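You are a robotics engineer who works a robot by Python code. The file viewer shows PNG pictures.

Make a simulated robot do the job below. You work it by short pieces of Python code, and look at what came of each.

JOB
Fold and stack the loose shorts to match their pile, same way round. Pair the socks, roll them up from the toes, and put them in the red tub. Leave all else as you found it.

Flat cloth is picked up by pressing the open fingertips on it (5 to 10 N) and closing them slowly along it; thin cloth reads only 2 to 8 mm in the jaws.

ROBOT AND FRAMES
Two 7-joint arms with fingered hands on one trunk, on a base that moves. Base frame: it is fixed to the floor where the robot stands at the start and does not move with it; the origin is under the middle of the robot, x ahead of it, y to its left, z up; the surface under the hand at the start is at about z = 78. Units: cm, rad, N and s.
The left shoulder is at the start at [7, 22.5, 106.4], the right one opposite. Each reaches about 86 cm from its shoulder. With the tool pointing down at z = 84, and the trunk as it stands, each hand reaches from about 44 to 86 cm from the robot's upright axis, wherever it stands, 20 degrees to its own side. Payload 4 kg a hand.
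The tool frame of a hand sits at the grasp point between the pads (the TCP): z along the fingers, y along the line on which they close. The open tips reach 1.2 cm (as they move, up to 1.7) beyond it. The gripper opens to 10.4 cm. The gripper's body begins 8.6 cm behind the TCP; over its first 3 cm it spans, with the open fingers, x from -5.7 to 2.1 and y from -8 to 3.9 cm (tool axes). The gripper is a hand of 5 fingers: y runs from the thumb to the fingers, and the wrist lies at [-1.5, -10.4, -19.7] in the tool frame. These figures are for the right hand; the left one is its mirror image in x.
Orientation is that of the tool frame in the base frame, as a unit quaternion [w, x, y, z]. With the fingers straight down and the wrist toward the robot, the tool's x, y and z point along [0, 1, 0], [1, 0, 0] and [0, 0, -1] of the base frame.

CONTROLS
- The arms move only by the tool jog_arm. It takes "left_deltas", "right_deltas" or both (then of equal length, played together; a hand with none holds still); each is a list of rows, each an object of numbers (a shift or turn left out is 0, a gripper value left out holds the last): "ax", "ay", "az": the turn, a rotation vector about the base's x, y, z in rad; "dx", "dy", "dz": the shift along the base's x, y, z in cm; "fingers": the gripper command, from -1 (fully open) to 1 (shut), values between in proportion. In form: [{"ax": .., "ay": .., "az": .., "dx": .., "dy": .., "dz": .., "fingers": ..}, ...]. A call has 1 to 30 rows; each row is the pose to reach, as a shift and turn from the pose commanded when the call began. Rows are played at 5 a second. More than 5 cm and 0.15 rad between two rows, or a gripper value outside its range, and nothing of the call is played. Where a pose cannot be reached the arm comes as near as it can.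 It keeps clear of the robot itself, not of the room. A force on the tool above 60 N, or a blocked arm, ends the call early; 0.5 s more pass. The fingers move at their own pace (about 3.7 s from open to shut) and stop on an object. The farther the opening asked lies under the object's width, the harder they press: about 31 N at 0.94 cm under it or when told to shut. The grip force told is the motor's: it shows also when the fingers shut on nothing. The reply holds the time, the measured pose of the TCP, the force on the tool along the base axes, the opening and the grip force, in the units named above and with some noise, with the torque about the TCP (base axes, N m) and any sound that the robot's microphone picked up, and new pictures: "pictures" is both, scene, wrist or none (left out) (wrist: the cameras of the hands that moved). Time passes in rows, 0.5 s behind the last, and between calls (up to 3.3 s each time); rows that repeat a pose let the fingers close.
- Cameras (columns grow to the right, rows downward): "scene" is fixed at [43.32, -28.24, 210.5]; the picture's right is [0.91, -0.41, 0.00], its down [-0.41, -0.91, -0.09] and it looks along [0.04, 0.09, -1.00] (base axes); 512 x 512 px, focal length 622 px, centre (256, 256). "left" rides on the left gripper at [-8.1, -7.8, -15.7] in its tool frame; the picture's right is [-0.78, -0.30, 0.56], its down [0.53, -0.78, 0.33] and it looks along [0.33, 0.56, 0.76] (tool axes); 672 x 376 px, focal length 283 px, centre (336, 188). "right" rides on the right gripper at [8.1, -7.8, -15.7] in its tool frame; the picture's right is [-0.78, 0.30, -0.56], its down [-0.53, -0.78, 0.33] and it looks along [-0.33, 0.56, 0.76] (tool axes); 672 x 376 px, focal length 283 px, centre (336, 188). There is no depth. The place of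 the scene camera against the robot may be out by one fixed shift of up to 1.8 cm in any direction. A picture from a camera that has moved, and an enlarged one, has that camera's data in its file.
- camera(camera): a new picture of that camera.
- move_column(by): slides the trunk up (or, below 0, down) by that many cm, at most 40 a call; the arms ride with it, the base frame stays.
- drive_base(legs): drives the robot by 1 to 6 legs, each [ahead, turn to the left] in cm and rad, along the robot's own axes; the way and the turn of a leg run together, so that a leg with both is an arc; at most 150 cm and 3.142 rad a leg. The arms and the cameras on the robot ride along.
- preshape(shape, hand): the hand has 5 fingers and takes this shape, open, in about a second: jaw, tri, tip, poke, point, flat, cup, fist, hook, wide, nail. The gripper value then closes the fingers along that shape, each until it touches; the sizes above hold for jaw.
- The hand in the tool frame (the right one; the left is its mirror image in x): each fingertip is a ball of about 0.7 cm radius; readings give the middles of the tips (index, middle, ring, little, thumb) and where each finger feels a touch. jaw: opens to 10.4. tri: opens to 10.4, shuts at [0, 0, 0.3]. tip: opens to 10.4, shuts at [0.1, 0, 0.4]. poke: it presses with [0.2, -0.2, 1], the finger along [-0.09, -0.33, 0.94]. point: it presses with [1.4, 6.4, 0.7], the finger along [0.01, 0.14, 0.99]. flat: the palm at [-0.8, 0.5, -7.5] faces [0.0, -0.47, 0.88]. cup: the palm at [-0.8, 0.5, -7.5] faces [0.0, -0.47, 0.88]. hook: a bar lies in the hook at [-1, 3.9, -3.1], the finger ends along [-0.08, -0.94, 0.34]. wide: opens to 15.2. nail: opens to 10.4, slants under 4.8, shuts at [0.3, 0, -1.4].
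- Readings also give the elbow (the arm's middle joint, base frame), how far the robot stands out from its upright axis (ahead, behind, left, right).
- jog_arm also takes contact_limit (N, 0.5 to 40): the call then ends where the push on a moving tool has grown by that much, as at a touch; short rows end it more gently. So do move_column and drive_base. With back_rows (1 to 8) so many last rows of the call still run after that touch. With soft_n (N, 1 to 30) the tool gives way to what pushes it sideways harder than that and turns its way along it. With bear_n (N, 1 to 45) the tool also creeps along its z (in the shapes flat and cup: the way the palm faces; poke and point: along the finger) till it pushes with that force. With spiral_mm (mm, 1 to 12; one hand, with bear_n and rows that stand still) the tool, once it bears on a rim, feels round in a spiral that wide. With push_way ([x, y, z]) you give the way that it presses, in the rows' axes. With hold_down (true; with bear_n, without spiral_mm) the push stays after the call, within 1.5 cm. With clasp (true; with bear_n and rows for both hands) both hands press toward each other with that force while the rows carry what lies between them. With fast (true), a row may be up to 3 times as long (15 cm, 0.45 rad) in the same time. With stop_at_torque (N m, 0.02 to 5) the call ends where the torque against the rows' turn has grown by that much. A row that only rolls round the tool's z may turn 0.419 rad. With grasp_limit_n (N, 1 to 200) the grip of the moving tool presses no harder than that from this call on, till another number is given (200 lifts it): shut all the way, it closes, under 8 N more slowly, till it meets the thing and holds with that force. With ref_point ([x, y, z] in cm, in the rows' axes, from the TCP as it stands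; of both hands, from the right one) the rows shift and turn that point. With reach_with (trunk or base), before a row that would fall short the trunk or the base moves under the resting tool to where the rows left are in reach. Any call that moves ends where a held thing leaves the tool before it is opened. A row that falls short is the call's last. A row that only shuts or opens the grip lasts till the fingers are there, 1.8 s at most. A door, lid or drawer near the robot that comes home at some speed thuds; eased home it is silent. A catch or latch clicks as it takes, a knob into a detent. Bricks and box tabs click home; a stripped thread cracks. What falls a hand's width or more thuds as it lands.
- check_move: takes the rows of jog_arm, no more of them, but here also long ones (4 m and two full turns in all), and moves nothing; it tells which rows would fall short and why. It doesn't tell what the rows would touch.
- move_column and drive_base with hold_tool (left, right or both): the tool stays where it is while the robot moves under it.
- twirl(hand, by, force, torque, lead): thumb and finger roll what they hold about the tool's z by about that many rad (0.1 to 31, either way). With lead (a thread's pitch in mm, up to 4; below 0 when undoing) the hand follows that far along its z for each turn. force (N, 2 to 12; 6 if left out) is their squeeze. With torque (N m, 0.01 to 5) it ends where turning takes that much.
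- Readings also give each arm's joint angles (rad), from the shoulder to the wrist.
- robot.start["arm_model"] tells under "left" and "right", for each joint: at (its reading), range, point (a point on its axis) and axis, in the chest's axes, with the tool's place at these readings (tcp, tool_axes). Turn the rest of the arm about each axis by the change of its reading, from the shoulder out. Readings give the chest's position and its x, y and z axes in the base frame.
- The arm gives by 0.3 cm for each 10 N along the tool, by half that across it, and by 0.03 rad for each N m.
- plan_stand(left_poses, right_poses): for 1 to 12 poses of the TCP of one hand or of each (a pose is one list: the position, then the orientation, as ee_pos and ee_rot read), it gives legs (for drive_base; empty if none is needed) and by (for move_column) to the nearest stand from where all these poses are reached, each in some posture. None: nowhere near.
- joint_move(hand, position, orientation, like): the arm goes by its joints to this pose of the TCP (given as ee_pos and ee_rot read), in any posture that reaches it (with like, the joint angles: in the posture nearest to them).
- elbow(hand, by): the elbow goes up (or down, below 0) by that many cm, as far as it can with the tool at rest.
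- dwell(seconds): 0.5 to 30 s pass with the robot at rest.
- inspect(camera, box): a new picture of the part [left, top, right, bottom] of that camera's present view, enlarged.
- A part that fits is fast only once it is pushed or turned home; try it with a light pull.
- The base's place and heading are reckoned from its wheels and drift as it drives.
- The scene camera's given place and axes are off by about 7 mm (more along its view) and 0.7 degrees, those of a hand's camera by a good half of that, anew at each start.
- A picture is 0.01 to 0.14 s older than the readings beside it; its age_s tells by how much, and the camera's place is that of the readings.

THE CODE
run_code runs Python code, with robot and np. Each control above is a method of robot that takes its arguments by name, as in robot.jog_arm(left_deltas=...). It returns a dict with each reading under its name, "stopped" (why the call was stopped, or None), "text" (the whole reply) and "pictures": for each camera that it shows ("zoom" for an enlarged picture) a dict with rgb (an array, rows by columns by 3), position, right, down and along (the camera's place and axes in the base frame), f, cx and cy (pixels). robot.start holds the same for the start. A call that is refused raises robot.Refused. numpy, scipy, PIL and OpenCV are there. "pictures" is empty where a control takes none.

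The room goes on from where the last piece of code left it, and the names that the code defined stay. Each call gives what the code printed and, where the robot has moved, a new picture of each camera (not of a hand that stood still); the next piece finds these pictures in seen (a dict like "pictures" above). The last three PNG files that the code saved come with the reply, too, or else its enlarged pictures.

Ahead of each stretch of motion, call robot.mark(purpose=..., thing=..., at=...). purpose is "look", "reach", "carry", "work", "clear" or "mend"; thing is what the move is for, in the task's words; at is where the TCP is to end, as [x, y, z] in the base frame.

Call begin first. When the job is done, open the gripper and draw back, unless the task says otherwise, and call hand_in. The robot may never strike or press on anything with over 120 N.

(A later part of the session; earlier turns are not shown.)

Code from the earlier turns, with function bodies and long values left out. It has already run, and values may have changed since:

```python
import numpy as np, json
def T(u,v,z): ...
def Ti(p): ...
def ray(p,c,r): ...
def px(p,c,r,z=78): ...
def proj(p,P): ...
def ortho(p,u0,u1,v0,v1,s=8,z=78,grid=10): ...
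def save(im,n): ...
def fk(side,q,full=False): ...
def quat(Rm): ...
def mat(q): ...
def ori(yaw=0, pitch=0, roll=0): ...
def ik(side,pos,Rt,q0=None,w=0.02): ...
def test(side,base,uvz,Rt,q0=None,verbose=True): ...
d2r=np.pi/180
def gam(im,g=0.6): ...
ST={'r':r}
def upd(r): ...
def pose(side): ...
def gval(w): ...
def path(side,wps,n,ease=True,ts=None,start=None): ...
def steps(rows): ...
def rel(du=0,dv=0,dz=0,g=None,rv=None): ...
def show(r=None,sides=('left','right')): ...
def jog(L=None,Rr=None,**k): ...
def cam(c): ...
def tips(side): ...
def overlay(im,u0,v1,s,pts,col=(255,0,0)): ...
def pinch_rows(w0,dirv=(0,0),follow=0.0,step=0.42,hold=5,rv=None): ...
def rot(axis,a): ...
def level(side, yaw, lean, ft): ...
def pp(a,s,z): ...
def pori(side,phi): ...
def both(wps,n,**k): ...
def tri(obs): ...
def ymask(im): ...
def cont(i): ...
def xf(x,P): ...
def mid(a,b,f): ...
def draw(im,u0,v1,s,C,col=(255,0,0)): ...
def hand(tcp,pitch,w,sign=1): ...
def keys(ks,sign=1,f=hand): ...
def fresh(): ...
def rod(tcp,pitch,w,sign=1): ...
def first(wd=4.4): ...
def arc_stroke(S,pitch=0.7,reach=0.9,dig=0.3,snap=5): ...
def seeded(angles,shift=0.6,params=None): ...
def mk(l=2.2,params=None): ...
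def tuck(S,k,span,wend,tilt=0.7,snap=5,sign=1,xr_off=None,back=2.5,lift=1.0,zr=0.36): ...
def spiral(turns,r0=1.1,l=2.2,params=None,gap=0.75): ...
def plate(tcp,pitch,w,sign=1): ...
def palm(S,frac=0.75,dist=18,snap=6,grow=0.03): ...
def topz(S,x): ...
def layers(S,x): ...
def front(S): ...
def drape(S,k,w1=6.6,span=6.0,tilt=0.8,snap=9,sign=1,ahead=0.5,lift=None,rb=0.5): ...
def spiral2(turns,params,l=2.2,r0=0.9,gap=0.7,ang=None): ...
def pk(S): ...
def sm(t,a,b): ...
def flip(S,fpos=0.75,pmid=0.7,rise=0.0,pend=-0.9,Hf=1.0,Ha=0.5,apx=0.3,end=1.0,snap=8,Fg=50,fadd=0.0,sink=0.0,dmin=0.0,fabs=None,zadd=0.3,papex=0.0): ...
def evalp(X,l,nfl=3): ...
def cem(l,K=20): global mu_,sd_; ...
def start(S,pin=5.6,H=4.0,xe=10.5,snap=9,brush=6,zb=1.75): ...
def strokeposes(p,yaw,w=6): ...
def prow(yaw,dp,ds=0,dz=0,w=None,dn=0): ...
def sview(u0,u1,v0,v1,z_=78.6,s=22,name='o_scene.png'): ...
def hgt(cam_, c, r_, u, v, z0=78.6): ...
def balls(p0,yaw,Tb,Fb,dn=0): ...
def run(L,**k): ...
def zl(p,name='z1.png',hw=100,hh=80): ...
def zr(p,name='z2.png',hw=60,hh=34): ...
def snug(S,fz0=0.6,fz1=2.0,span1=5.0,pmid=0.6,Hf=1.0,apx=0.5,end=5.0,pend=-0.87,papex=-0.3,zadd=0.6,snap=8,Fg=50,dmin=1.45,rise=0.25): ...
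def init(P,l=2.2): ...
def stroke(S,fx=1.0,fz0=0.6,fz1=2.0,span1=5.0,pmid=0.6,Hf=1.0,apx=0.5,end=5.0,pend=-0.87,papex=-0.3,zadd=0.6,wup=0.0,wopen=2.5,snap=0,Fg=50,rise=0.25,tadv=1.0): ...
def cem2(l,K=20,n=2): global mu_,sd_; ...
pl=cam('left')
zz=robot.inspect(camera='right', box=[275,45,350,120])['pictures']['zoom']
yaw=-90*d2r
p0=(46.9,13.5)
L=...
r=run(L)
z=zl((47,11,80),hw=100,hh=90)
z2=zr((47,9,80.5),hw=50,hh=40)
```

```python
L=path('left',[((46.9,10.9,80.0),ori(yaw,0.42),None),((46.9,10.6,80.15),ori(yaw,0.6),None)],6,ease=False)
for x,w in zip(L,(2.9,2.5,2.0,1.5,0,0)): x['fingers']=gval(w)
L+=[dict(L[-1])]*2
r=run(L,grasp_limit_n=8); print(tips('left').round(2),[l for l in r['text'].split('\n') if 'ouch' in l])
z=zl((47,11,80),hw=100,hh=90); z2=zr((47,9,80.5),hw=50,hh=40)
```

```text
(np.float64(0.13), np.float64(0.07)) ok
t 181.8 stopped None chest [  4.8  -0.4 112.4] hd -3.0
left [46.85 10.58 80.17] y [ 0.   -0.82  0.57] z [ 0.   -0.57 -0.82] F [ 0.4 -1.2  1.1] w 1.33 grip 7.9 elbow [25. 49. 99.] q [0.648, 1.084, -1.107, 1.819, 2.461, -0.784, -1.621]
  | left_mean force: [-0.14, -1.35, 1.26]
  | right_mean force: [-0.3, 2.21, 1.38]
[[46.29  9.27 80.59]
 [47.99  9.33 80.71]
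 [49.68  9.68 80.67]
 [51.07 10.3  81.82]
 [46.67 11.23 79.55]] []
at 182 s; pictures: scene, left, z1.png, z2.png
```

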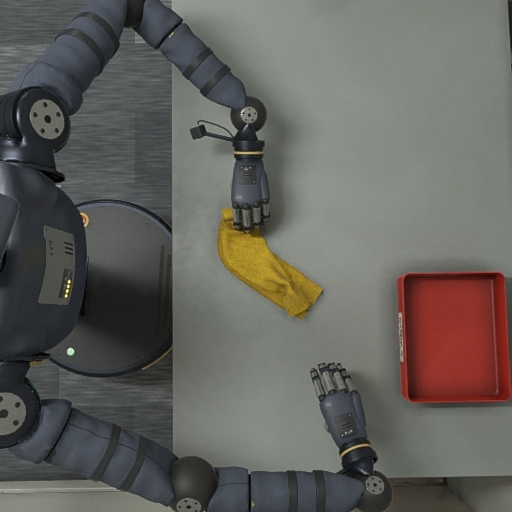

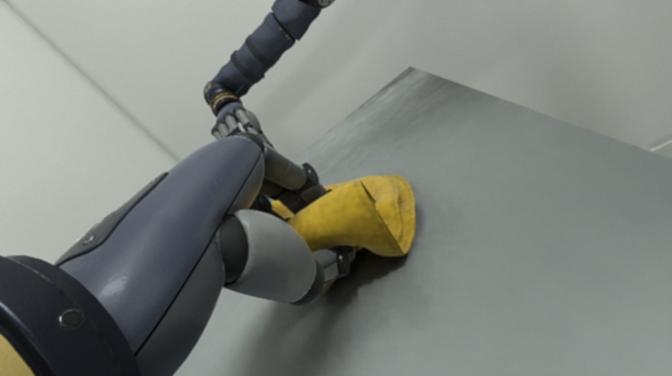

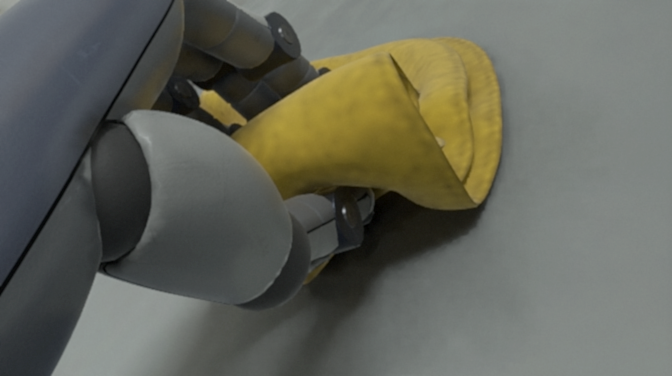

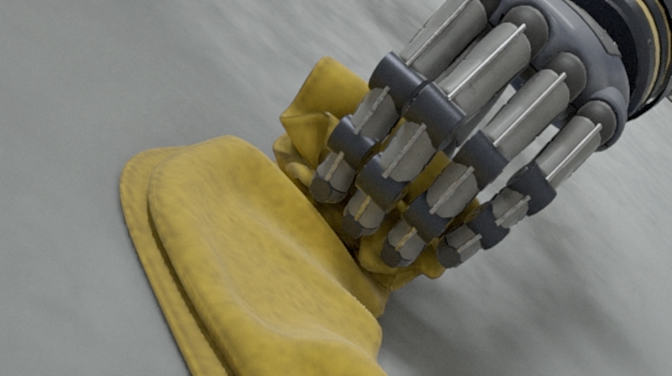

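```python
show()
```

```text
t 181.8 stopped None chest [  4.8  -0.4 112.4] hd -3.0
left [46.85 10.58 80.17] y [ 0.   -0.82  0.57] z [ 0.   -0.57 -0.82] F [ 0.4 -1.2  1.1] w 1.33 grip 7.9 elbow [25. 49. 99.] q [0.648, 1.084, -1.107, 1.819, 2.461, -0.784, -1.621]
right [ 62.94 -23.95  85.  ] y [-0.28  0.89  0.35] z [-0.11  0.33 -0.94] F [-1.2  1.9  1.3] w 7.25 grip 0.0 elbow [ 39. -38. 102.] q [1.182, 0.449, -0.911, 0.606, 1.955, -1.815, -1.77]
  | left_mean force: [-0.14, -1.35, 1.26]
  | right_mean force: [-0.3, 2.21, 1.38]
at 182 s; pictures: none, as the robot has not moved
```

```python
a=zl((46.85,8,80.5),hw=130,hh=100)
b=zr((48,7,80.5),hw=80,hh=50)
zs=sview(35,70,-15,25,s=22)
print(tips('left'))
```

```text
[[46.28848671  9.26808666 80.59325191]
 [47.98833182  9.3306947  80.71117925]
 [49.67729984  9.68158884 80.66578845]
 [51.06569253 10.30290101 81.81945085]
 [46.67254618 11.22551321 79.55369449]]
at 186 s; pictures: z1.png, z2.png, o_scene.png
```

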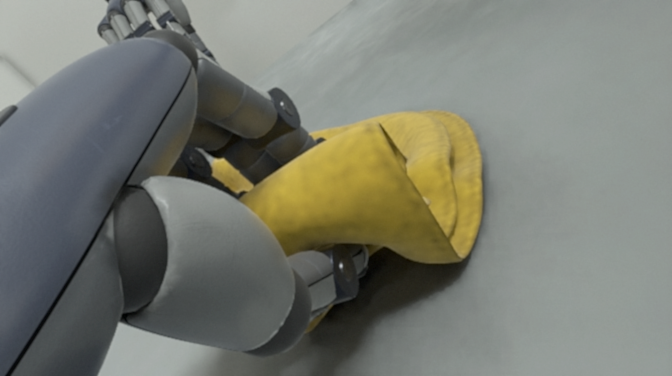

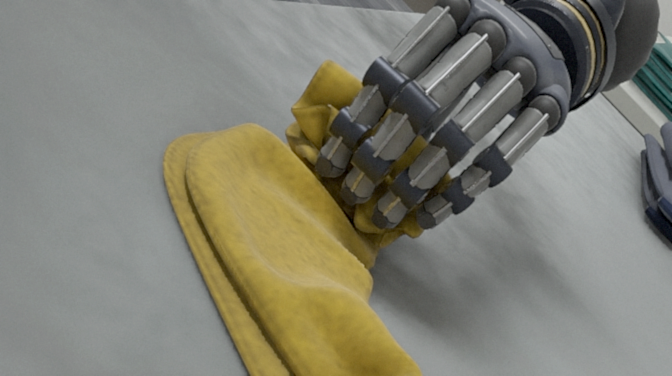

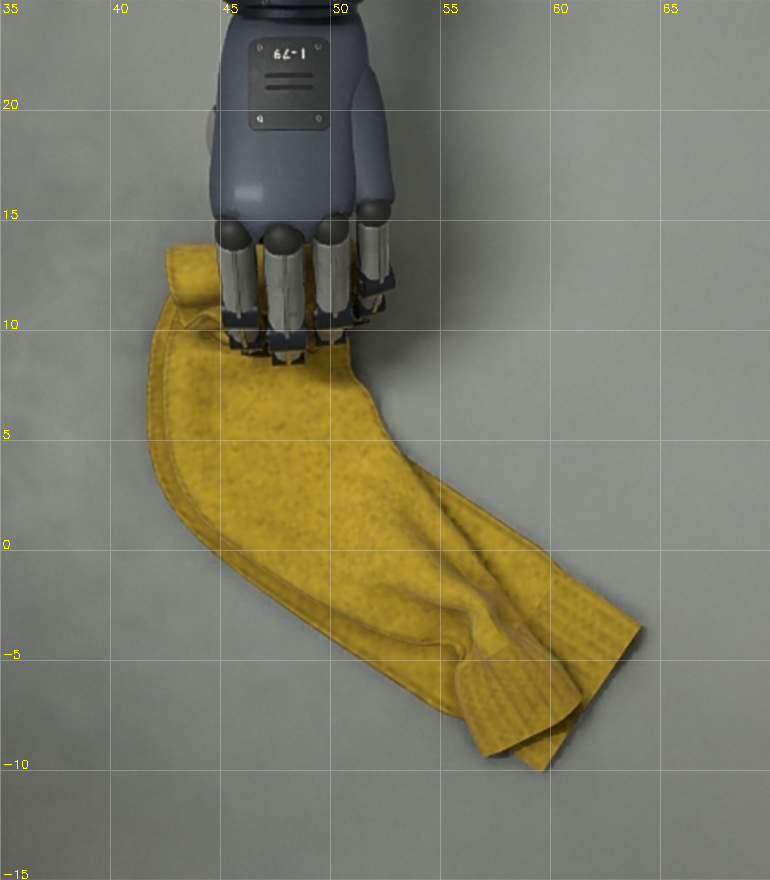

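```python
robot.mark(purpose='work',thing='socks: rolling up, third turn',at=[float(x) for x in T(48.3,3.6,81.5)])
L=path('left',[((47.0,8.3,83.4),ori(d2r(-86),-0.15),None),((48.2,3.8,81.6),ori(d2r(-72),-0.87),None)],20)
r=run(L)
a=zl((48,4,80.5),hw=150,hh=110)
b=zr((48,4,80.5),hw=90,hh=60)
zs=sview(35,70,-15,25,s=22)
```

```text
Traceback (most recent call last):
  File "code89", line 2, in <module>
    L=path('left',[((47.0,8.3,83.4),ori(d2r(-86),-0.15),None),((48.2,3.8,81.6),ori(d2r(-72),-0.87),None)],20)
                                        ~~~^^^^^
TypeError: 'float' object is not callable
at 186 s; pictures: none, as the robot has not moved
```

```python
print(d2r)
L=path('left',[((47.0,8.3,83.4),ori(-86*d2r,-0.15),None),((48.2,3.8,81.6),ori(-72*d2r,-0.87),None)],20)
r=run(L)
a=zl((48,4,80.5),hw=150,hh=110)
b=zr((48,4,80.5),hw=90,hh=60)
zs=sview(35,70,-15,25,s=22)
```

```text
0.017453292519943295
(np.float64(0.58), np.float64(0.092)) ok
t 190.1 stopped None chest [  4.8  -0.5 112.3] hd -3.0
left [48.27  3.73 81.66] y [ 0.2  -0.61 -0.77] z [-0.23  0.73 -0.64] F [ 1.6 -0.2  1.1] w 1.13 grip 7.9 elbow [ 45.  26. 107.] q [1.426, 0.246, -1.691, 1.583, 1.459, -1.641, 0.147]
at 191 s; pictures: scene, left, z1.png, z2.png, o_scene.png
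```

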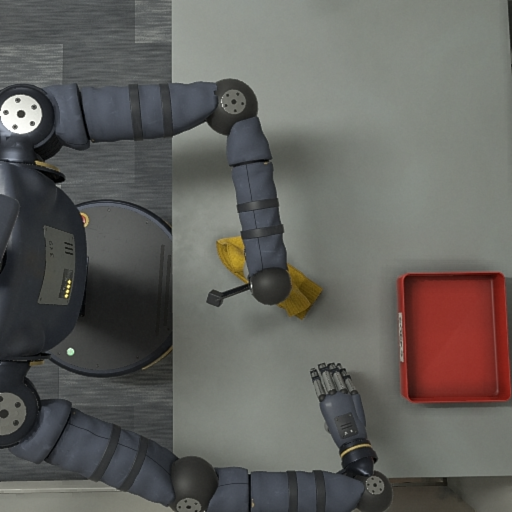

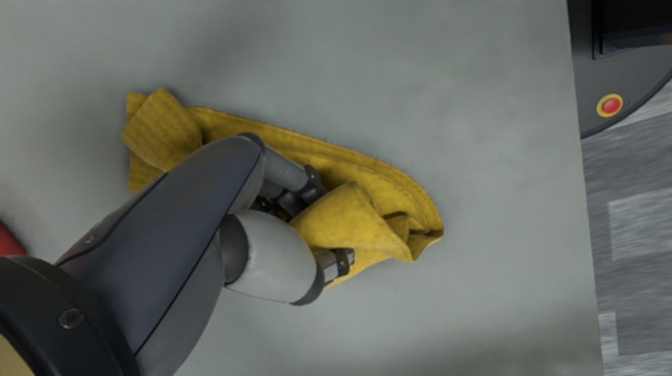

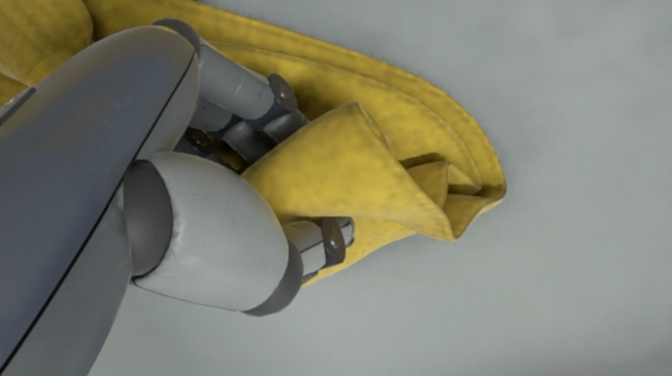

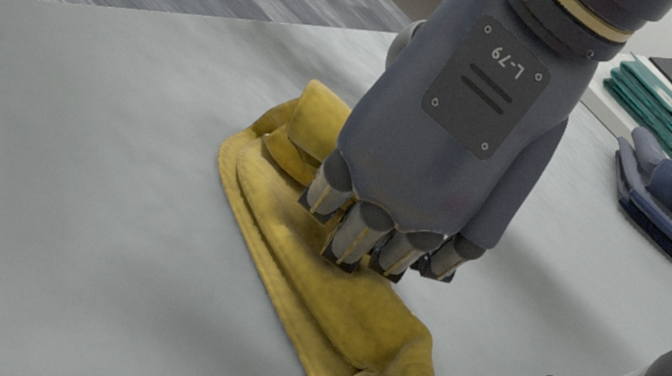

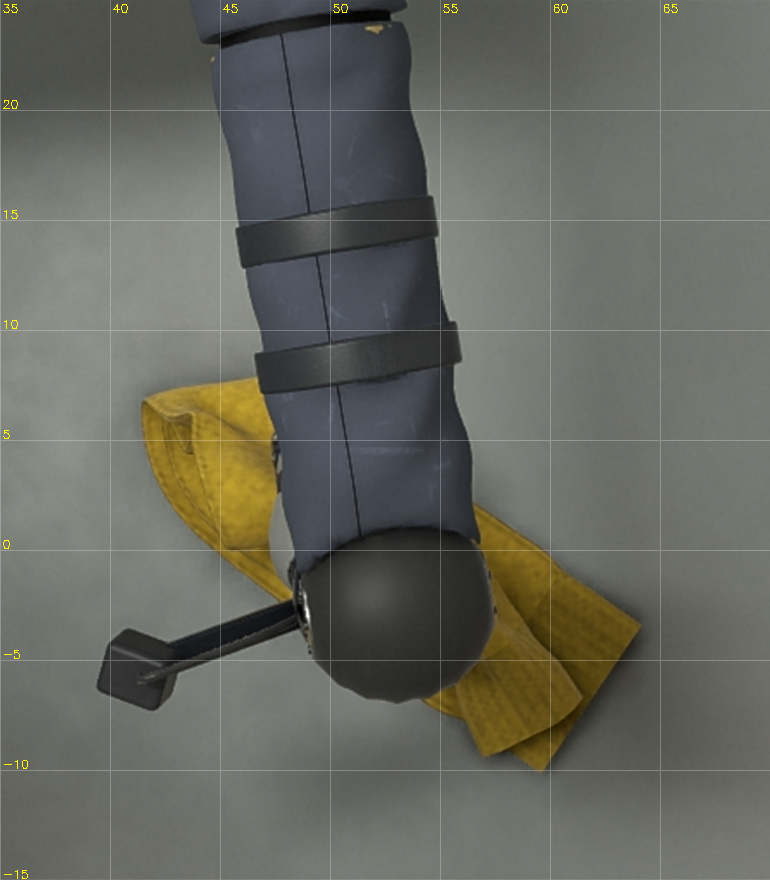

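```python
q0=np.array(ST['r']['left_joint angles'])
for base in [(4.8,-0.4,-3*d2r,112.3),(15,-0.4,-3*d2r,112.3)]:
    for p,y,pt in [((47,5,80),-60,0.6),((47,5,80),-60,0.1),((51,0,81.6),-45,-0.87),((50,2,80),-42,0.6),((56,-3,82),-38,-0.87)]:
        print(y,pt,end=' ');test('left',base,p,ori(y*d2r,pt),q0)
p=Ti(ST['r']['left_ee_pos']); Rm=ori(-72*d2r,-0.87); d=np.array([np.cos(-72*d2r),np.sin(-72*d2r),0])
robot.mark(purpose='clear',thing='socks: let go of the roll after the third turn',at=[float(x) for x in T(46.5,7,86)])
L=path('left',[(p+[0,0,0.7],None,3.2),(p+d*3.5+[0,0,1.9],None,3.6),(p+d*5+[0,0,5.0],ori(-72*d2r,-0.75),5.0)],12,ts=[0,0.35,0.7,1])
r=run(L)
a=zl((48,4,80.5),hw=150,hh=110)
b=zr((48,4,80.5),hw=90,hh=60)
```

```text
-60 0.6 left (4.8, -0.4, -0.05235987755982989, 112.3) (47, 5, 80) err 0.00 q [ 0.37  1.03 -0.99  2.16  0.81 -0.2   0.03] elbow [22. 49. 96.] reach 34
-60 0.1 left (4.8, -0.4, -0.05235987755982989, 112.3) (47, 5, 80) err 0.00 q [ 1.03  0.93 -1.45  2.2   0.87 -0.79  0.39] elbow [ 33.  46. 101.] reach 33
-45 -0.87 left (4.8, -0.4, -0.05235987755982989, 112.3) (51, 0, 81.6) err 0.00 q [ 1.4   0.16 -1.64  1.31  1.53 -1.64  0.43] elbow [ 45.  23. 107.] reach 53
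-42 0.6 left (4.8, -0.4, -0.05235987755982989, 112.3) (50, 2, 80) err 0.00 q [ 0.32  0.82 -0.99  2.21 -0.11 -0.57  0.88] elbow [23. 44. 90.] reach 32
-38 -0.87 left (4.8, -0.4, -0.05235987755982989, 112.3) (56, -3, 82) err 0.00 q [ 1.41 -0.   -1.62  0.94  1.54 -1.65  0.34] elbow [ 45.  18. 107.] reach 59
-60 0.6 left (15, -0.4, -0.05235987755982989, 112.3) (47, 5, 80) err 0.00 q [-0.14  1.06 -0.73  2.41  0.35 -0.24  0.25] elbow [24. 50. 95.] reach 27
-60 0.1 left (15, -0.4, -0.05235987755982989, 112.3) (47, 5, 80) err 1.02 q [ 0.41  0.88 -0.97  2.46  0.65 -1.08  0.3 ] elbow [34. 46. 92.] reach 25
-45 -0.87 left (15, -0.4, -0.05235987755982989, 112.3) (51, 0, 81.6) err 0.00 q [ 1.38  0.24 -1.66  1.72  1.52 -1.63  0.76] elbow [ 55.  26. 106.] reach 45
-42 0.6 left (15, -0.4, -0.05235987755982989, 112.3) (50, 2, 80) err 0.00 q [ 0.54  0.96 -1.56  2.43 -0.66 -0.85  1.39] elbow [35. 47. 95.] reach 26
-38 -0.87 left (15, -0.4, -0.05235987755982989, 112.3) (56, -3, 82) err 0.00 q [ 1.39  0.15 -1.62  1.46  1.54 -1.64  0.71] elbow [ 56.  23. 106.] reach 50
(np.float64(1.43), np.float64(0.038)) ok
t 193.9 stopped None chest [  4.8  -0.4 112.3] hd -3.0
left [49.76 -0.95 86.58] y [ 0.23 -0.7  -0.68] z [-0.21  0.65 -0.73] F [ 1.1 -1.3 -0.3] w 4.84 grip 0.0 elbow [ 46.  24. 110.] q [1.492, 0.188, -1.599, 1.536, 1.511, -1.628, 0.148]
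at 194 s; pictures: scene, left, z1.png, z2.png
```

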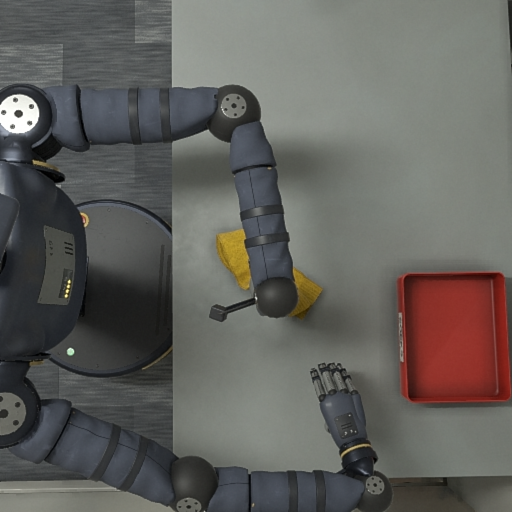

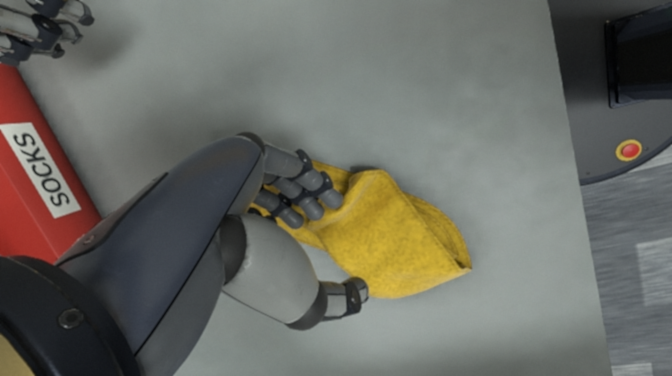

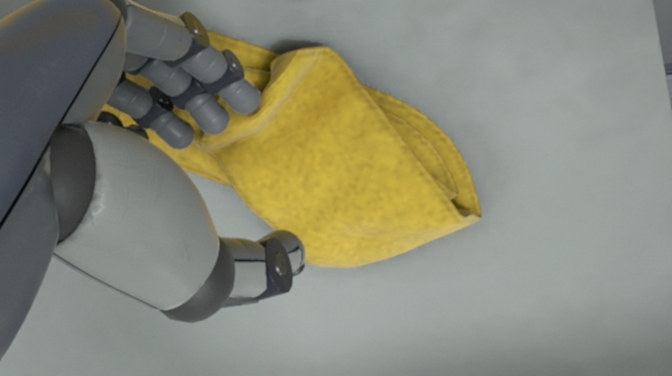

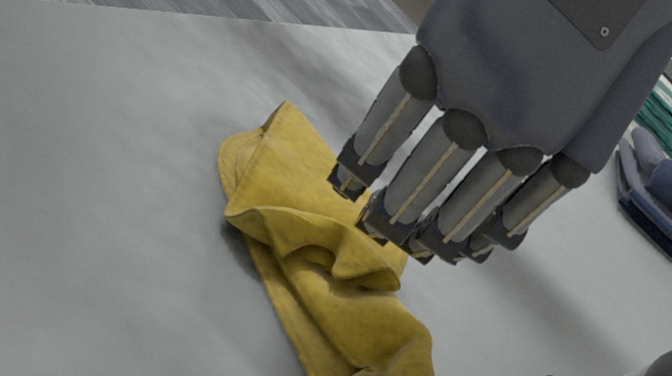

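```python
robot.mark(purpose='reach',thing='socks: the roll, for the fourth turn',at=[float(x) for x in T(46.5,6.5,85.5)])
L=path('left',[((48.2,3,87.5),ori(-69*d2r,-0.15),7.0),((46.5,6.5,85.5),ori(-66*d2r,0.45),8.5)],14)
r=run(L)
a=zl((48,3,80.5),hw=150,hh=110)
b=zr((48,3,80.5),hw=80,hh=50)
zs=sview(35,70,-15,20,s=22)
```

```text
(np.float64(0.73), np.float64(0.107)) ok
t 197.2 stopped None chest [  4.8  -0.4 112.3] hd -3.0
left [46.52  6.55 85.55] y [ 0.37 -0.82  0.43] z [ 0.18 -0.4  -0.9 ] F [ 0.7 -1.5  1.6] w 8.58 grip 0.1 elbow [ 26.  51. 104.] q [0.955, 1.176, -1.391, 2.267, 1.129, -0.328, 0.014]
at 197 s; pictures: scene, left, z1.png, z2.png, o_scene.png
```

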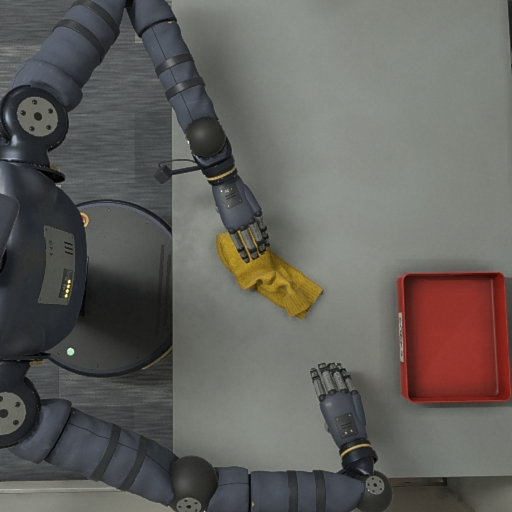

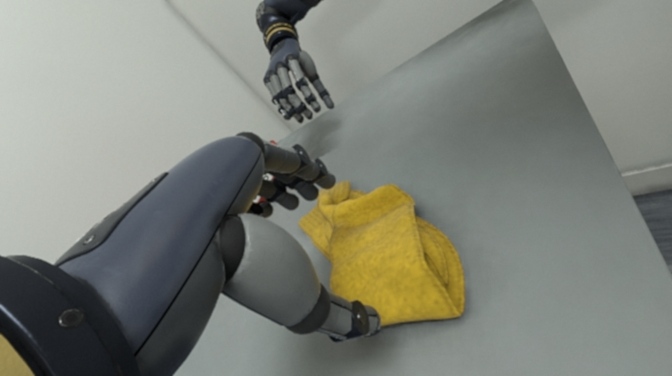

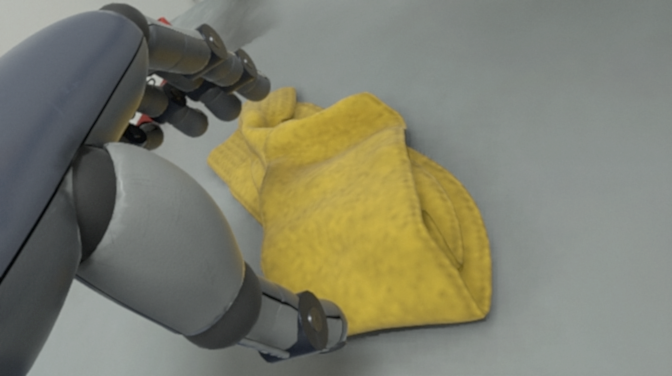

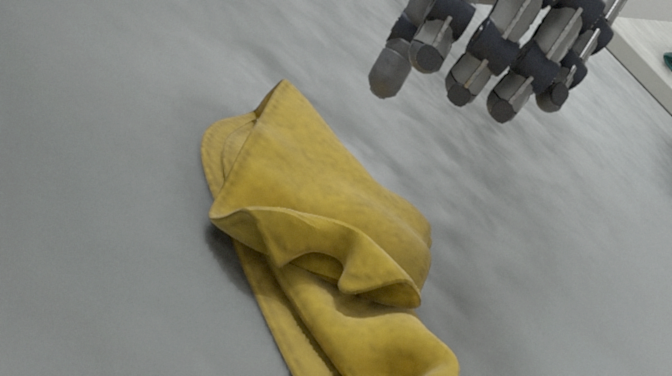

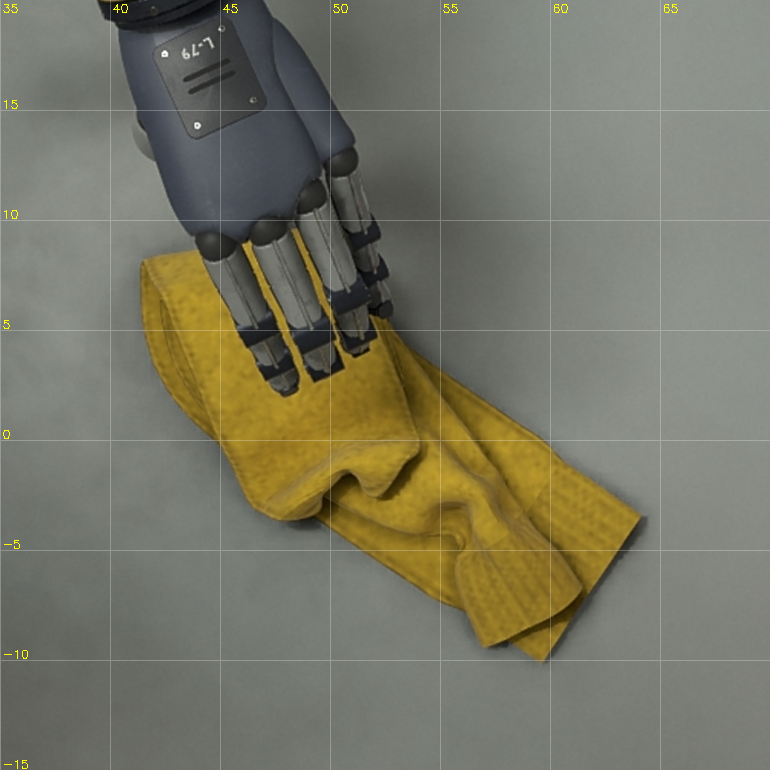

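```python
b=zr((50,-1,80.3),hw=42,hh=26)
a=zl((45,2,80),hw=80,hh=60)
zs=sview(38,58,-8,12,s=40)
import os,glob
print(sorted(glob.glob('*.png'),key=os.path.getmtime))
```

```text
['o_right.png', 'o_left.png', 'sim.png', 'sim2.png', 'sim3.png', 'z2.png', 'z1.png', 'o_scene.png']
at 197 s; pictures: z2.png, z1.png, o_scene.png
```

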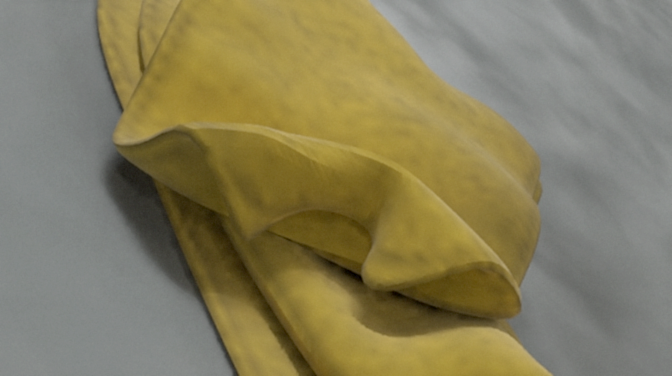

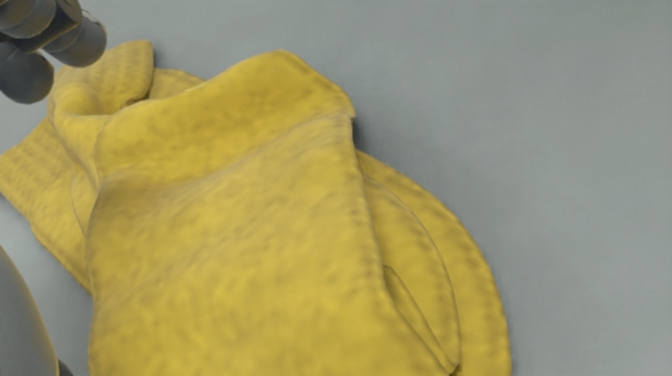

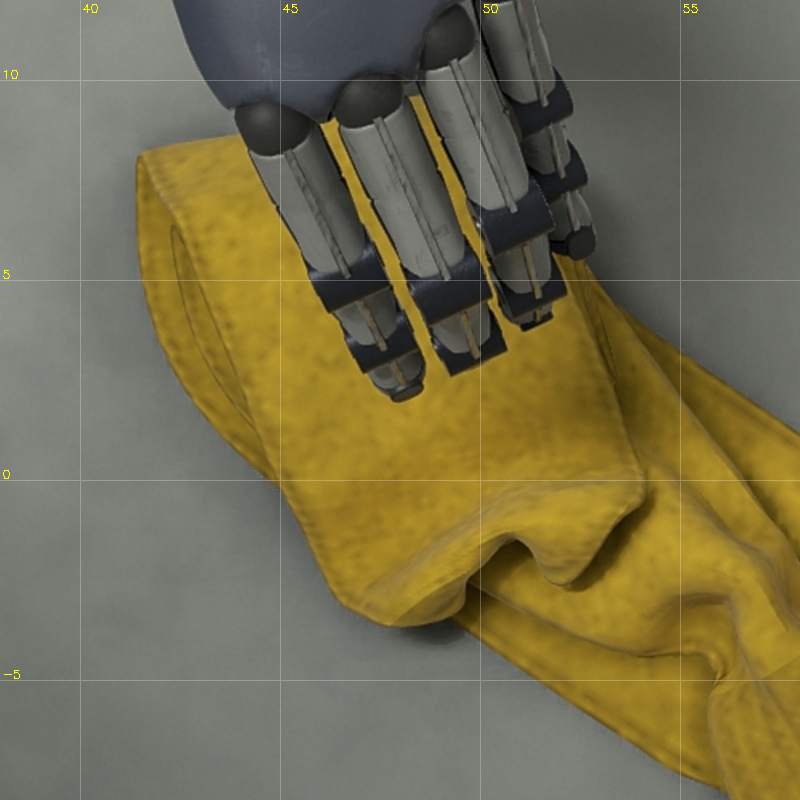

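```python
def edge3(camz,pts,poly):
    poly=np.array(poly,float); t=np.linspace(0,len(poly)-1,200); P=np.c_[np.interp(t,np.arange(len(poly)),poly[:,0]),np.interp(t,np.arange(len(poly)),poly[:,1])]
    for c,r_ in pts:
        res=[hgt(camz,c,r_,u,v) for u,v in P]; k=int(np.argmin([x[1] for x in res])); print((c,r_),res[k])
print('B',hgt(a,354,115,46.3,-2.8),hgt(b,115,140,46.3,-2.8))
print('C',hgt(b,520,305,54.1,-0.4))
print('D',hgt(b,180,125,47.8,-3.5),hgt(a,280,52,47.8,-3.5))
print('tip',hgt(b,368,283,52.2,-2.7),hgt(b,320,210,50.8,-1.5),hgt(b,248,236,49.5,-3.3))
poly=[(46.3,-2.8),(45.7,-1.2),(45,0.1),(44.3,1.5),(43.5,3.7),(42.6,6.3),(41.6,8.1)]
print('outer edge, left cam'); edge3(a,[(354,115),(357,170),(372,230),(385,290),(420,345),(450,374)],poly)
print('outer edge, right cam'); edge3(b,[(115,140),(135,95),(155,50),(180,2)],poly)
poly2=[(54.1,-0.4),(53.6,1.5),(53.0,3.0),(52.2,5.2),(51.5,7),(50.5,9.5)]
print('inner edge'); edge3(b,[(520,290),(535,240),(538,200),(538,160),(500,120),(440,75)],poly2)
edge3(a,[(100,175),(88,240),(92,300),(90,370)],poly2)
print(Ti(a['position']),Ti(b['position']))
print(px(cam('left'),462,316,78.8),px(cam('left'),385,324,78.8))
```

```text
B (array([46.31, -2.74, 77.86]), np.float64(0.08)) (array([46.35, -2.78, 78.55]), np.float64(0.1))
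C (array([54.  , -0.57, 81.08]), np.float64(0.03))
D (array([47.69, -3.61, 80.17]), np.float64(0.29)) (array([47.75, -3.63, 80.45]), np.float64(0.19))
tip (array([52.01, -2.81, 80.19]), np.float64(0.33)) (array([50.42, -1.68, 80.08]), np.float64(0.76)) (array([49.57, -3.31, 79.34]), np.float64(0.14))
outer edge, left cam
(354, 115) (array([46.18, -2.48, 78.1 ]), np.float64(0.01))
(357, 170) (array([44.23,  1.78, 80.4 ]), np.float64(0.01))
(372, 230) (array([43.48,  3.85, 80.55]), np.float64(0.0))
(385, 290) (array([42.87,  5.61, 80.7 ]), np.float64(0.0))
(420, 345) (array([42.59,  6.31, 79.54]), np.float64(0.0))
(450, 374) (array([42.62,  6.22, 78.04]), np.float64(0.0))
outer edge, right cam
(115, 140) (array([46.35, -2.78, 78.55]), np.float64(0.1))
(135, 95) (array([45.64, -1.1 , 78.72]), np.float64(0.0))
(155, 50) (array([45.18, -0.24, 79.32]), np.float64(0.0))
(180, 2) (array([44.81,  0.48, 80.12]), np.float64(0.0))
inner edge
(520, 290) (array([53.53,  1.39, 80.5 ]), np.float64(0.0))
(535, 240) (array([52.88,  2.98, 80.88]), np.float64(0.01))
(538, 200) (array([52.  ,  5.41, 80.65]), np.float64(0.0))
(538, 160) (array([51.01,  7.95, 80.4 ]), np.float64(0.01))
(500, 120) (array([50.01,  9.19, 80.04]), np.float64(1.0))
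(440, 75) (array([49.18,  8.97, 79.98]), np.float64(2.72))
(100, 175) (array([53.86,  0.11, 80.8 ]), np.float64(0.01))
(88, 240) (array([52.83,  3.06, 81.14]), np.float64(0.0))
(92, 300) (array([52.15,  4.99, 80.78]), np.float64(0.0))
(90, 370) (array([51.31,  7.17, 80.76]), np.float64(0.02))
[33.41693368 15.90803079 96.45      ] [ 59.12777853 -38.70351155  97.08      ]
[41.07777807  8.52408611 78.8       ] [46.59908156  9.2706589  78.8       ]
at 197 s; pictures: none, as the robot has not moved
```

```python
robot.mark(purpose='mend',thing='socks: tuck the slipped-out toe back under the roll',at=[float(x) for x in T(48.4,2.5,80.4)])
yw=-68*d2r; p0=(48.5,2.2)
w1=balls(p0,yw,(-3.4,83.3),(2.6,82.6)); w2=balls(p0,yw,(-3.1,80.75),(2.3,79.8))
print(w1[0],w1[2],w2[0],w2[2])
L=path('left',[w1,w2],12,ts=[0,0.62,1])
r=run(L,contact_limit=10)
print(tips('left'))
a=zl((48,3,80.3),hw=110,hh=80)
b=zr((49,1,80.3),hw=55,hh=34)
```

```text
(np.float64(48.363192903770155), np.float64(2.5386094453325443), np.float64(83.29826585067256)) 4.590695324215583 (np.float64(48.37051578519538), np.float64(2.520484677787853), np.float64(80.62075496672018)) 4.032928049865328
(np.float64(0.88), np.float64(0.096)) ok
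t 200.7 stopped None chest [  4.8  -0.4 112.2] hd -3.0
left [48.4   2.45 80.6 ] y [ 0.37 -0.92 -0.15] z [-0.05  0.14 -0.99] F [0.6 0.1 0.9] w 4.02 grip 0.1 elbow [ 39.  40. 103.] q [1.21, 0.689, -1.494, 2.018, 1.154, -1.065, 0.206]
[[48.78829268 -0.18095485 79.81144722]
 [50.43695062  0.38256836 79.80316595]
 [51.93718782  0.88292537 80.21865505]
 [53.64690287  1.06929955 81.33701953]
 [47.42884622  5.06927299 80.68849508]]
at 201 s; pictures: scene, left, z1.png, z2.png
```

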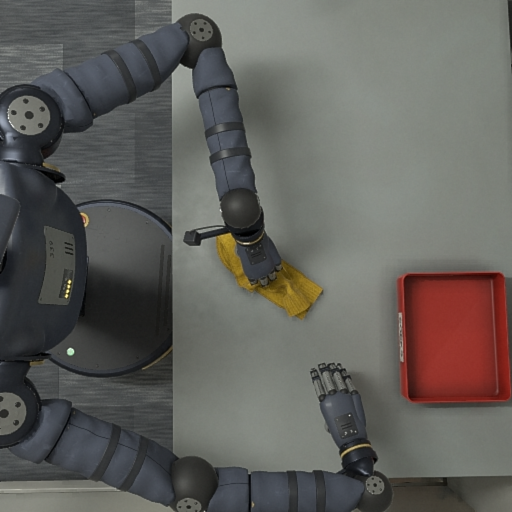

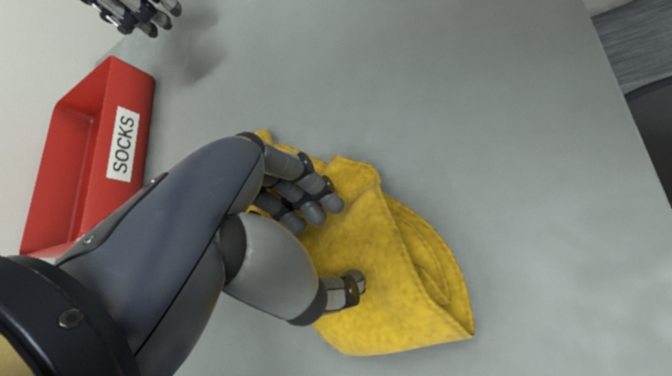

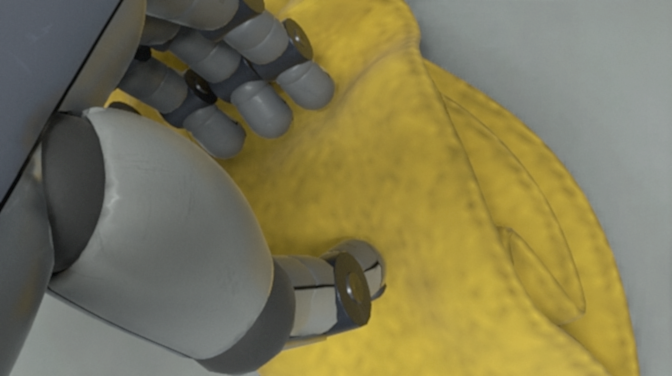

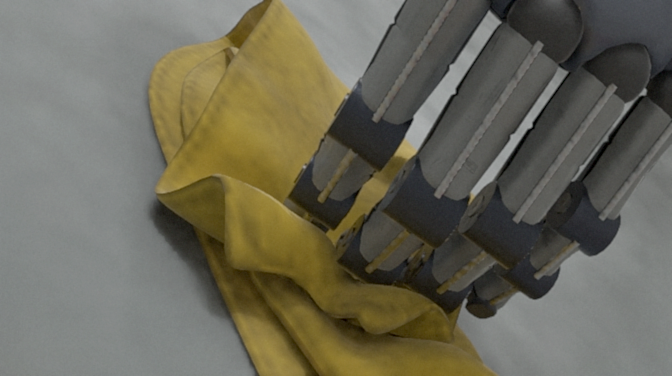

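```python
w3=balls(p0,yw,(-3.0,80.1),(2.2,79.75)); 
c=(w3[0][0]-0.05,w3[0][1]+0.15,80.25)
L=path('left',[w3,(c,ori(yw,-0.05),0.0)],12,ts=[0,0.22,1],ease=False)
L+= [dict(L[-1],fingers=1.0)]*2
r=run(L,grasp_limit_n=8)
print(tips('left'))
a=zl((48,3,80.3),hw=110,hh=80)
b=zr((49,1,80.3),hw=55,hh=34)
```

```text
(np.float64(0.17), np.float64(0.051)) ok
t 207.1 stopped None chest [  4.8  -0.4 112.2] hd -3.0
left [48.31  2.67 80.3 ] y [ 0.37 -0.93 -0.05] z [-0.02  0.05 -1.  ] F [-0.2  0.5  1.2] w 1.4 grip 8.2 elbow [ 37.  42. 102.] q [1.157, 0.757, -1.475, 2.053, 1.121, -0.955, 0.18]
  | left_mean force: [-0.01, 0.47, 1.03]
  | right_mean force: [0.97, 2.51, 0.78]
[[48.23693565  1.21320337 79.95873868]
 [49.8182125   1.8103223  79.95520091]
 [51.33368672  2.70889242 80.24847486]
 [52.71153043  2.92845693 81.45219332]
 [47.90275084  3.43296786 80.27664769]]
at 207 s; pictures: scene, left, z1.png, z2.png
```

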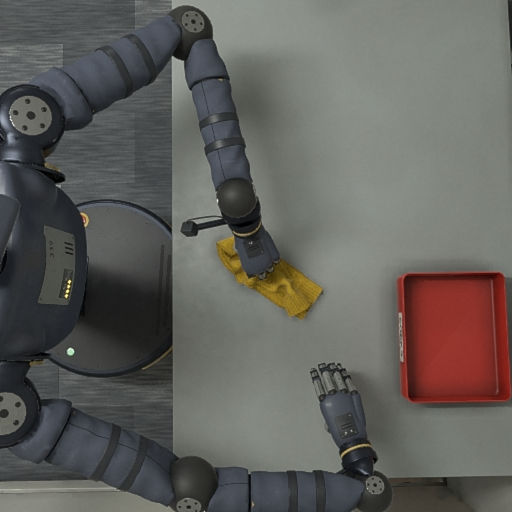

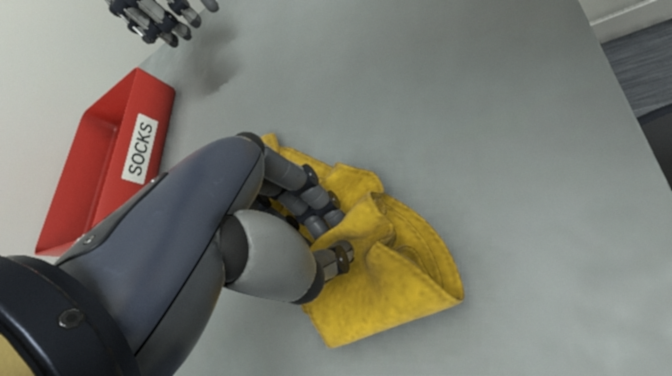

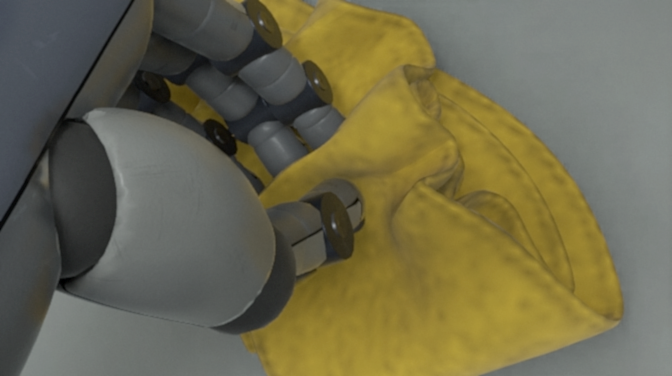

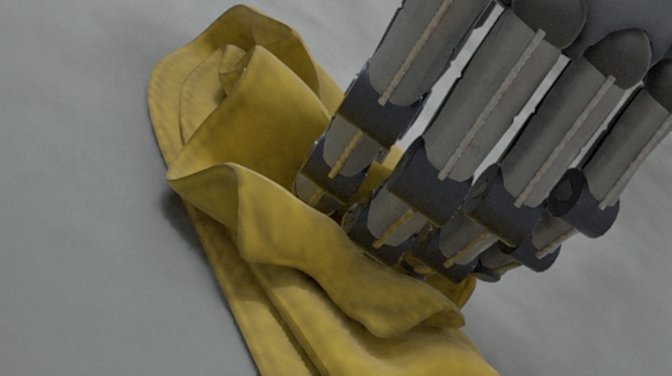

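```python
L=path('left',[((47.6,4.6,83.6),ori(-71*d2r,0.05),None),((46.5,7.6,85.6),ori(-75*d2r,0.2),None)],12)
r=run(L)
a=zl((46.5,6.5,82),hw=130,hh=100)
b=zr((47,6,82),hw=70,hh=45)
zs=sview(35,70,-15,20,s=22)
```

```text
(np.float64(0.82), np.float64(0.029)) ok
t 213.5 stopped None chest [  4.8  -0.4 112.2] hd -3.0
left [46.45  7.63 85.57] y [ 0.26 -0.95  0.2 ] z [ 0.05 -0.19 -0.98] F [ 0.7 -2.1  1.1] w 1.05 grip 8.3 elbow [ 30.  49. 105.] q [1.112, 1.087, -1.377, 2.203, 1.45, -0.691, -0.237]
at 214 s; pictures: scene, left, z1.png, z2.png, o_scene.png
```

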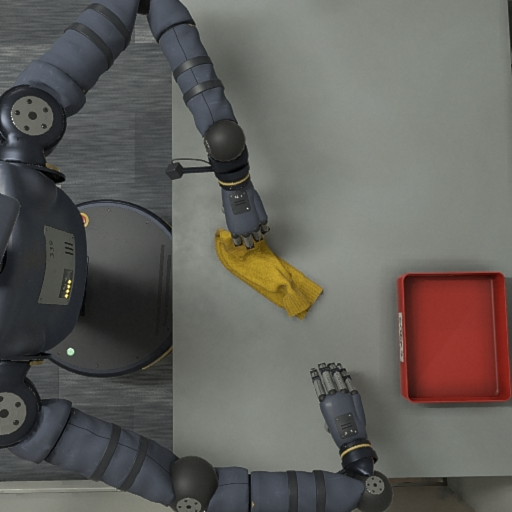

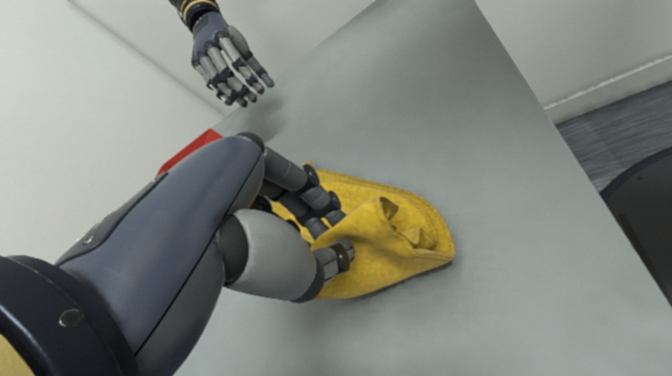

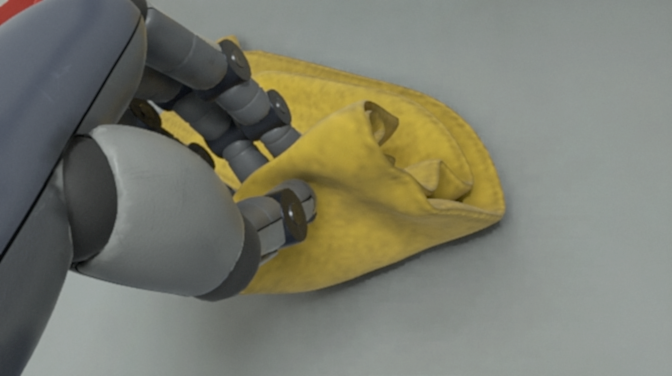

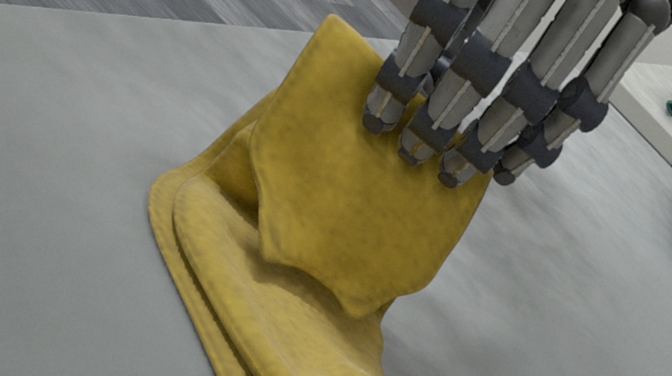

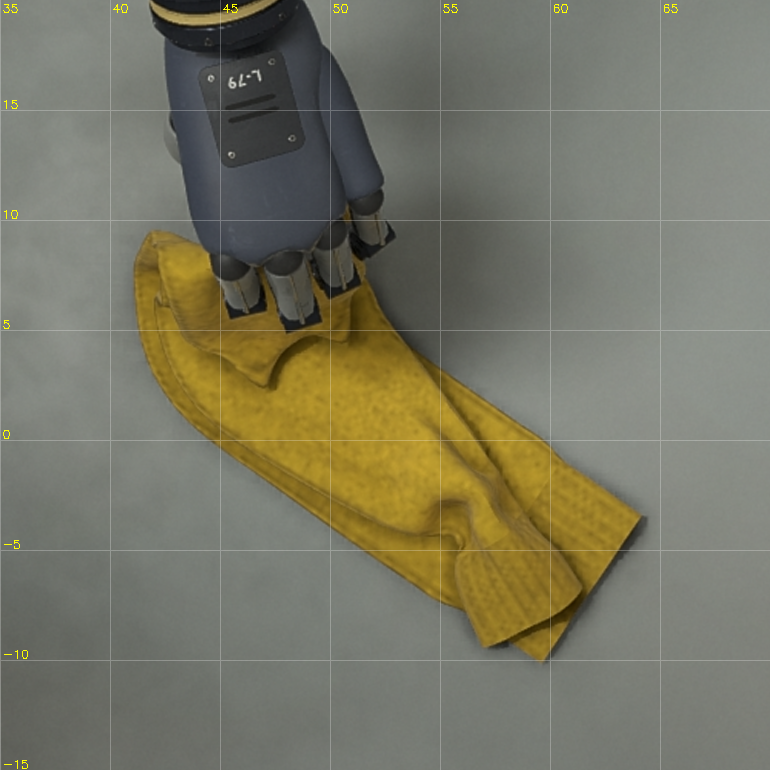

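```python
show()
b=zr((47,6,82),hw=70,hh=45)
zs=sview(38,58,-4,16,s=40)
a=zl((44,7,81.5),hw=70,hh=50)
print(hgt(b,268,260,47.1,2.4),hgt(b,357,318,50.7,4.5),hgt(b,252,130,43.5,4.5),hgt(b,333,15,42.5,8))
```

```text
t 213.5 stopped None chest [  4.8  -0.4 112.2] hd -3.0
left [46.45  7.63 85.57] y [ 0.26 -0.95  0.2 ] z [ 0.05 -0.19 -0.98] F [ 0.7 -2.1  1.1] w 1.05 grip 8.3 elbow [ 30.  49. 105.] q [1.112, 1.087, -1.377, 2.203, 1.45, -0.691, -0.237]
right [ 62.95 -23.96  85.01] y [-0.28  0.89  0.35] z [-0.11  0.33 -0.94] F [-0.2  2.7  1.1] w 7.25 grip 0.0 elbow [ 39. -38. 102.] q [1.183, 0.449, -0.911, 0.607, 1.957, -1.817, -1.766]
(array([47.26,  2.37, 79.41]), np.float64(0.3)) (array([50.77,  4.43, 79.42]), np.float64(0.15)) (array([43.68,  4.18, 81.84]), np.float64(0.05)) (array([42.9 ,  7.02, 86.11]), np.float64(0.06))
at 214 s; pictures: z2.png, o_scene.png, z1.png
```

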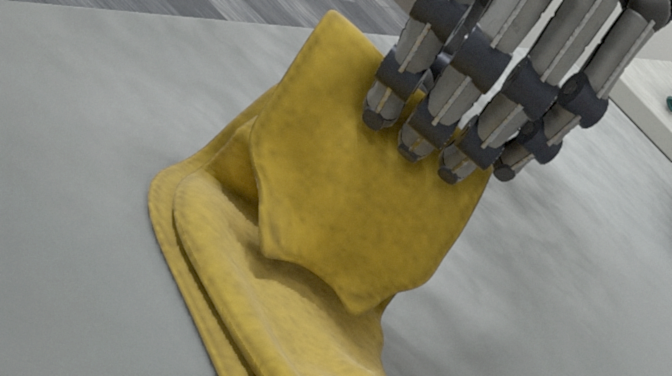

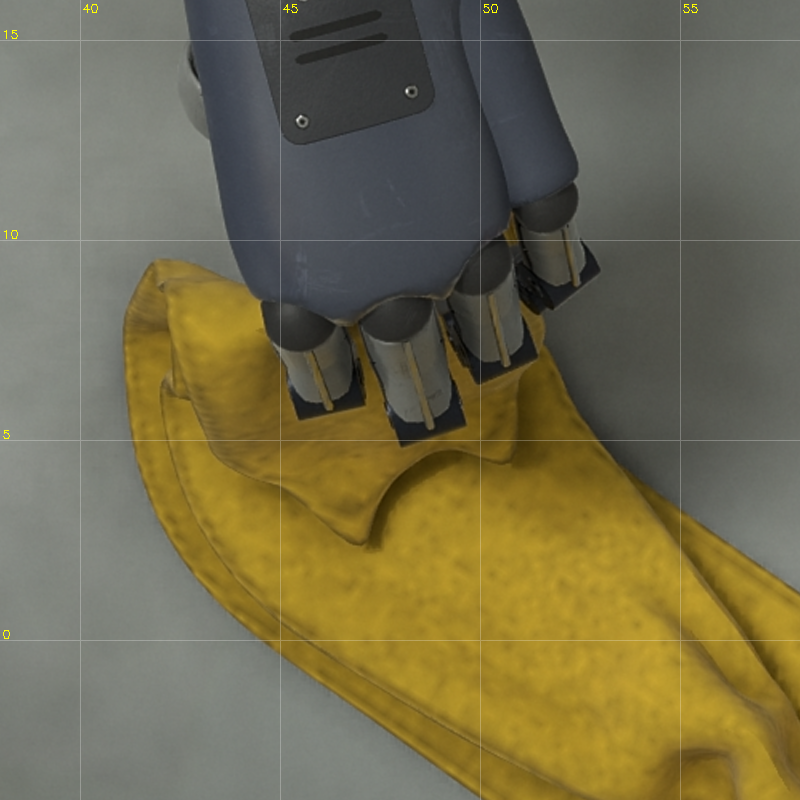

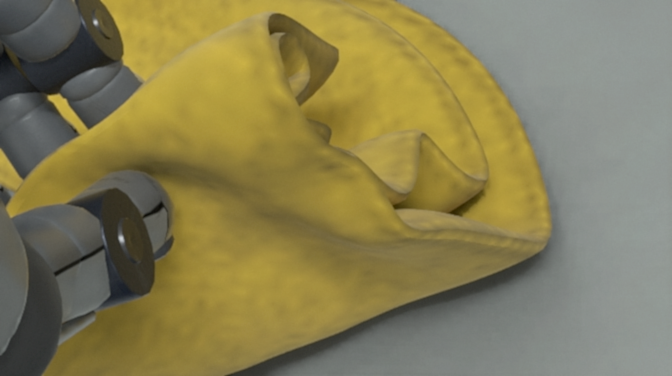

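```python
robot.mark(purpose='mend',thing='socks: turn the roll back to tuck the slipped toe',at=[float(x) for x in T(46.3,15.3,80.4)])
L=path('left',[((46.4,12,84.0),ori(-82*d2r,0.4),None),((46.3,15.3,80.4),ori(-88*d2r,0.5),None)],13)
r=run(L,contact_limit=10)
print(tips('left'))
a=zl((46,11,80),hw=130,hh=100)
b=zr((47,10,80),hw=60,hh=40)
zs=sview(35,70,-15,20,s=22)
```

```text
(np.float64(1.02), np.float64(0.037)) ok
t 218.3 stopped None chest [  4.8  -0.4 112.3] hd -3.0
left [46.36 15.34 80.36] y [ 0.03 -0.88  0.48] z [ 0.01 -0.48 -0.88] F [0.5 0.2 2.2] w 1.05 grip 8.0 elbow [ 24.  51. 103.] q [0.7, 1.213, -1.154, 1.859, 2.449, -0.796, -1.59]
[[45.80638183 14.10097659 80.57761129]
 [47.45399991 14.22952709 80.69563443]
 [49.17116992 14.69389161 80.65212903]
 [50.58495097 15.15123973 81.87677422]
 [46.21317238 15.84149946 79.91943077]]
at 219 s; pictures: scene, left, z1.png, z2.png, o_scene.png
```

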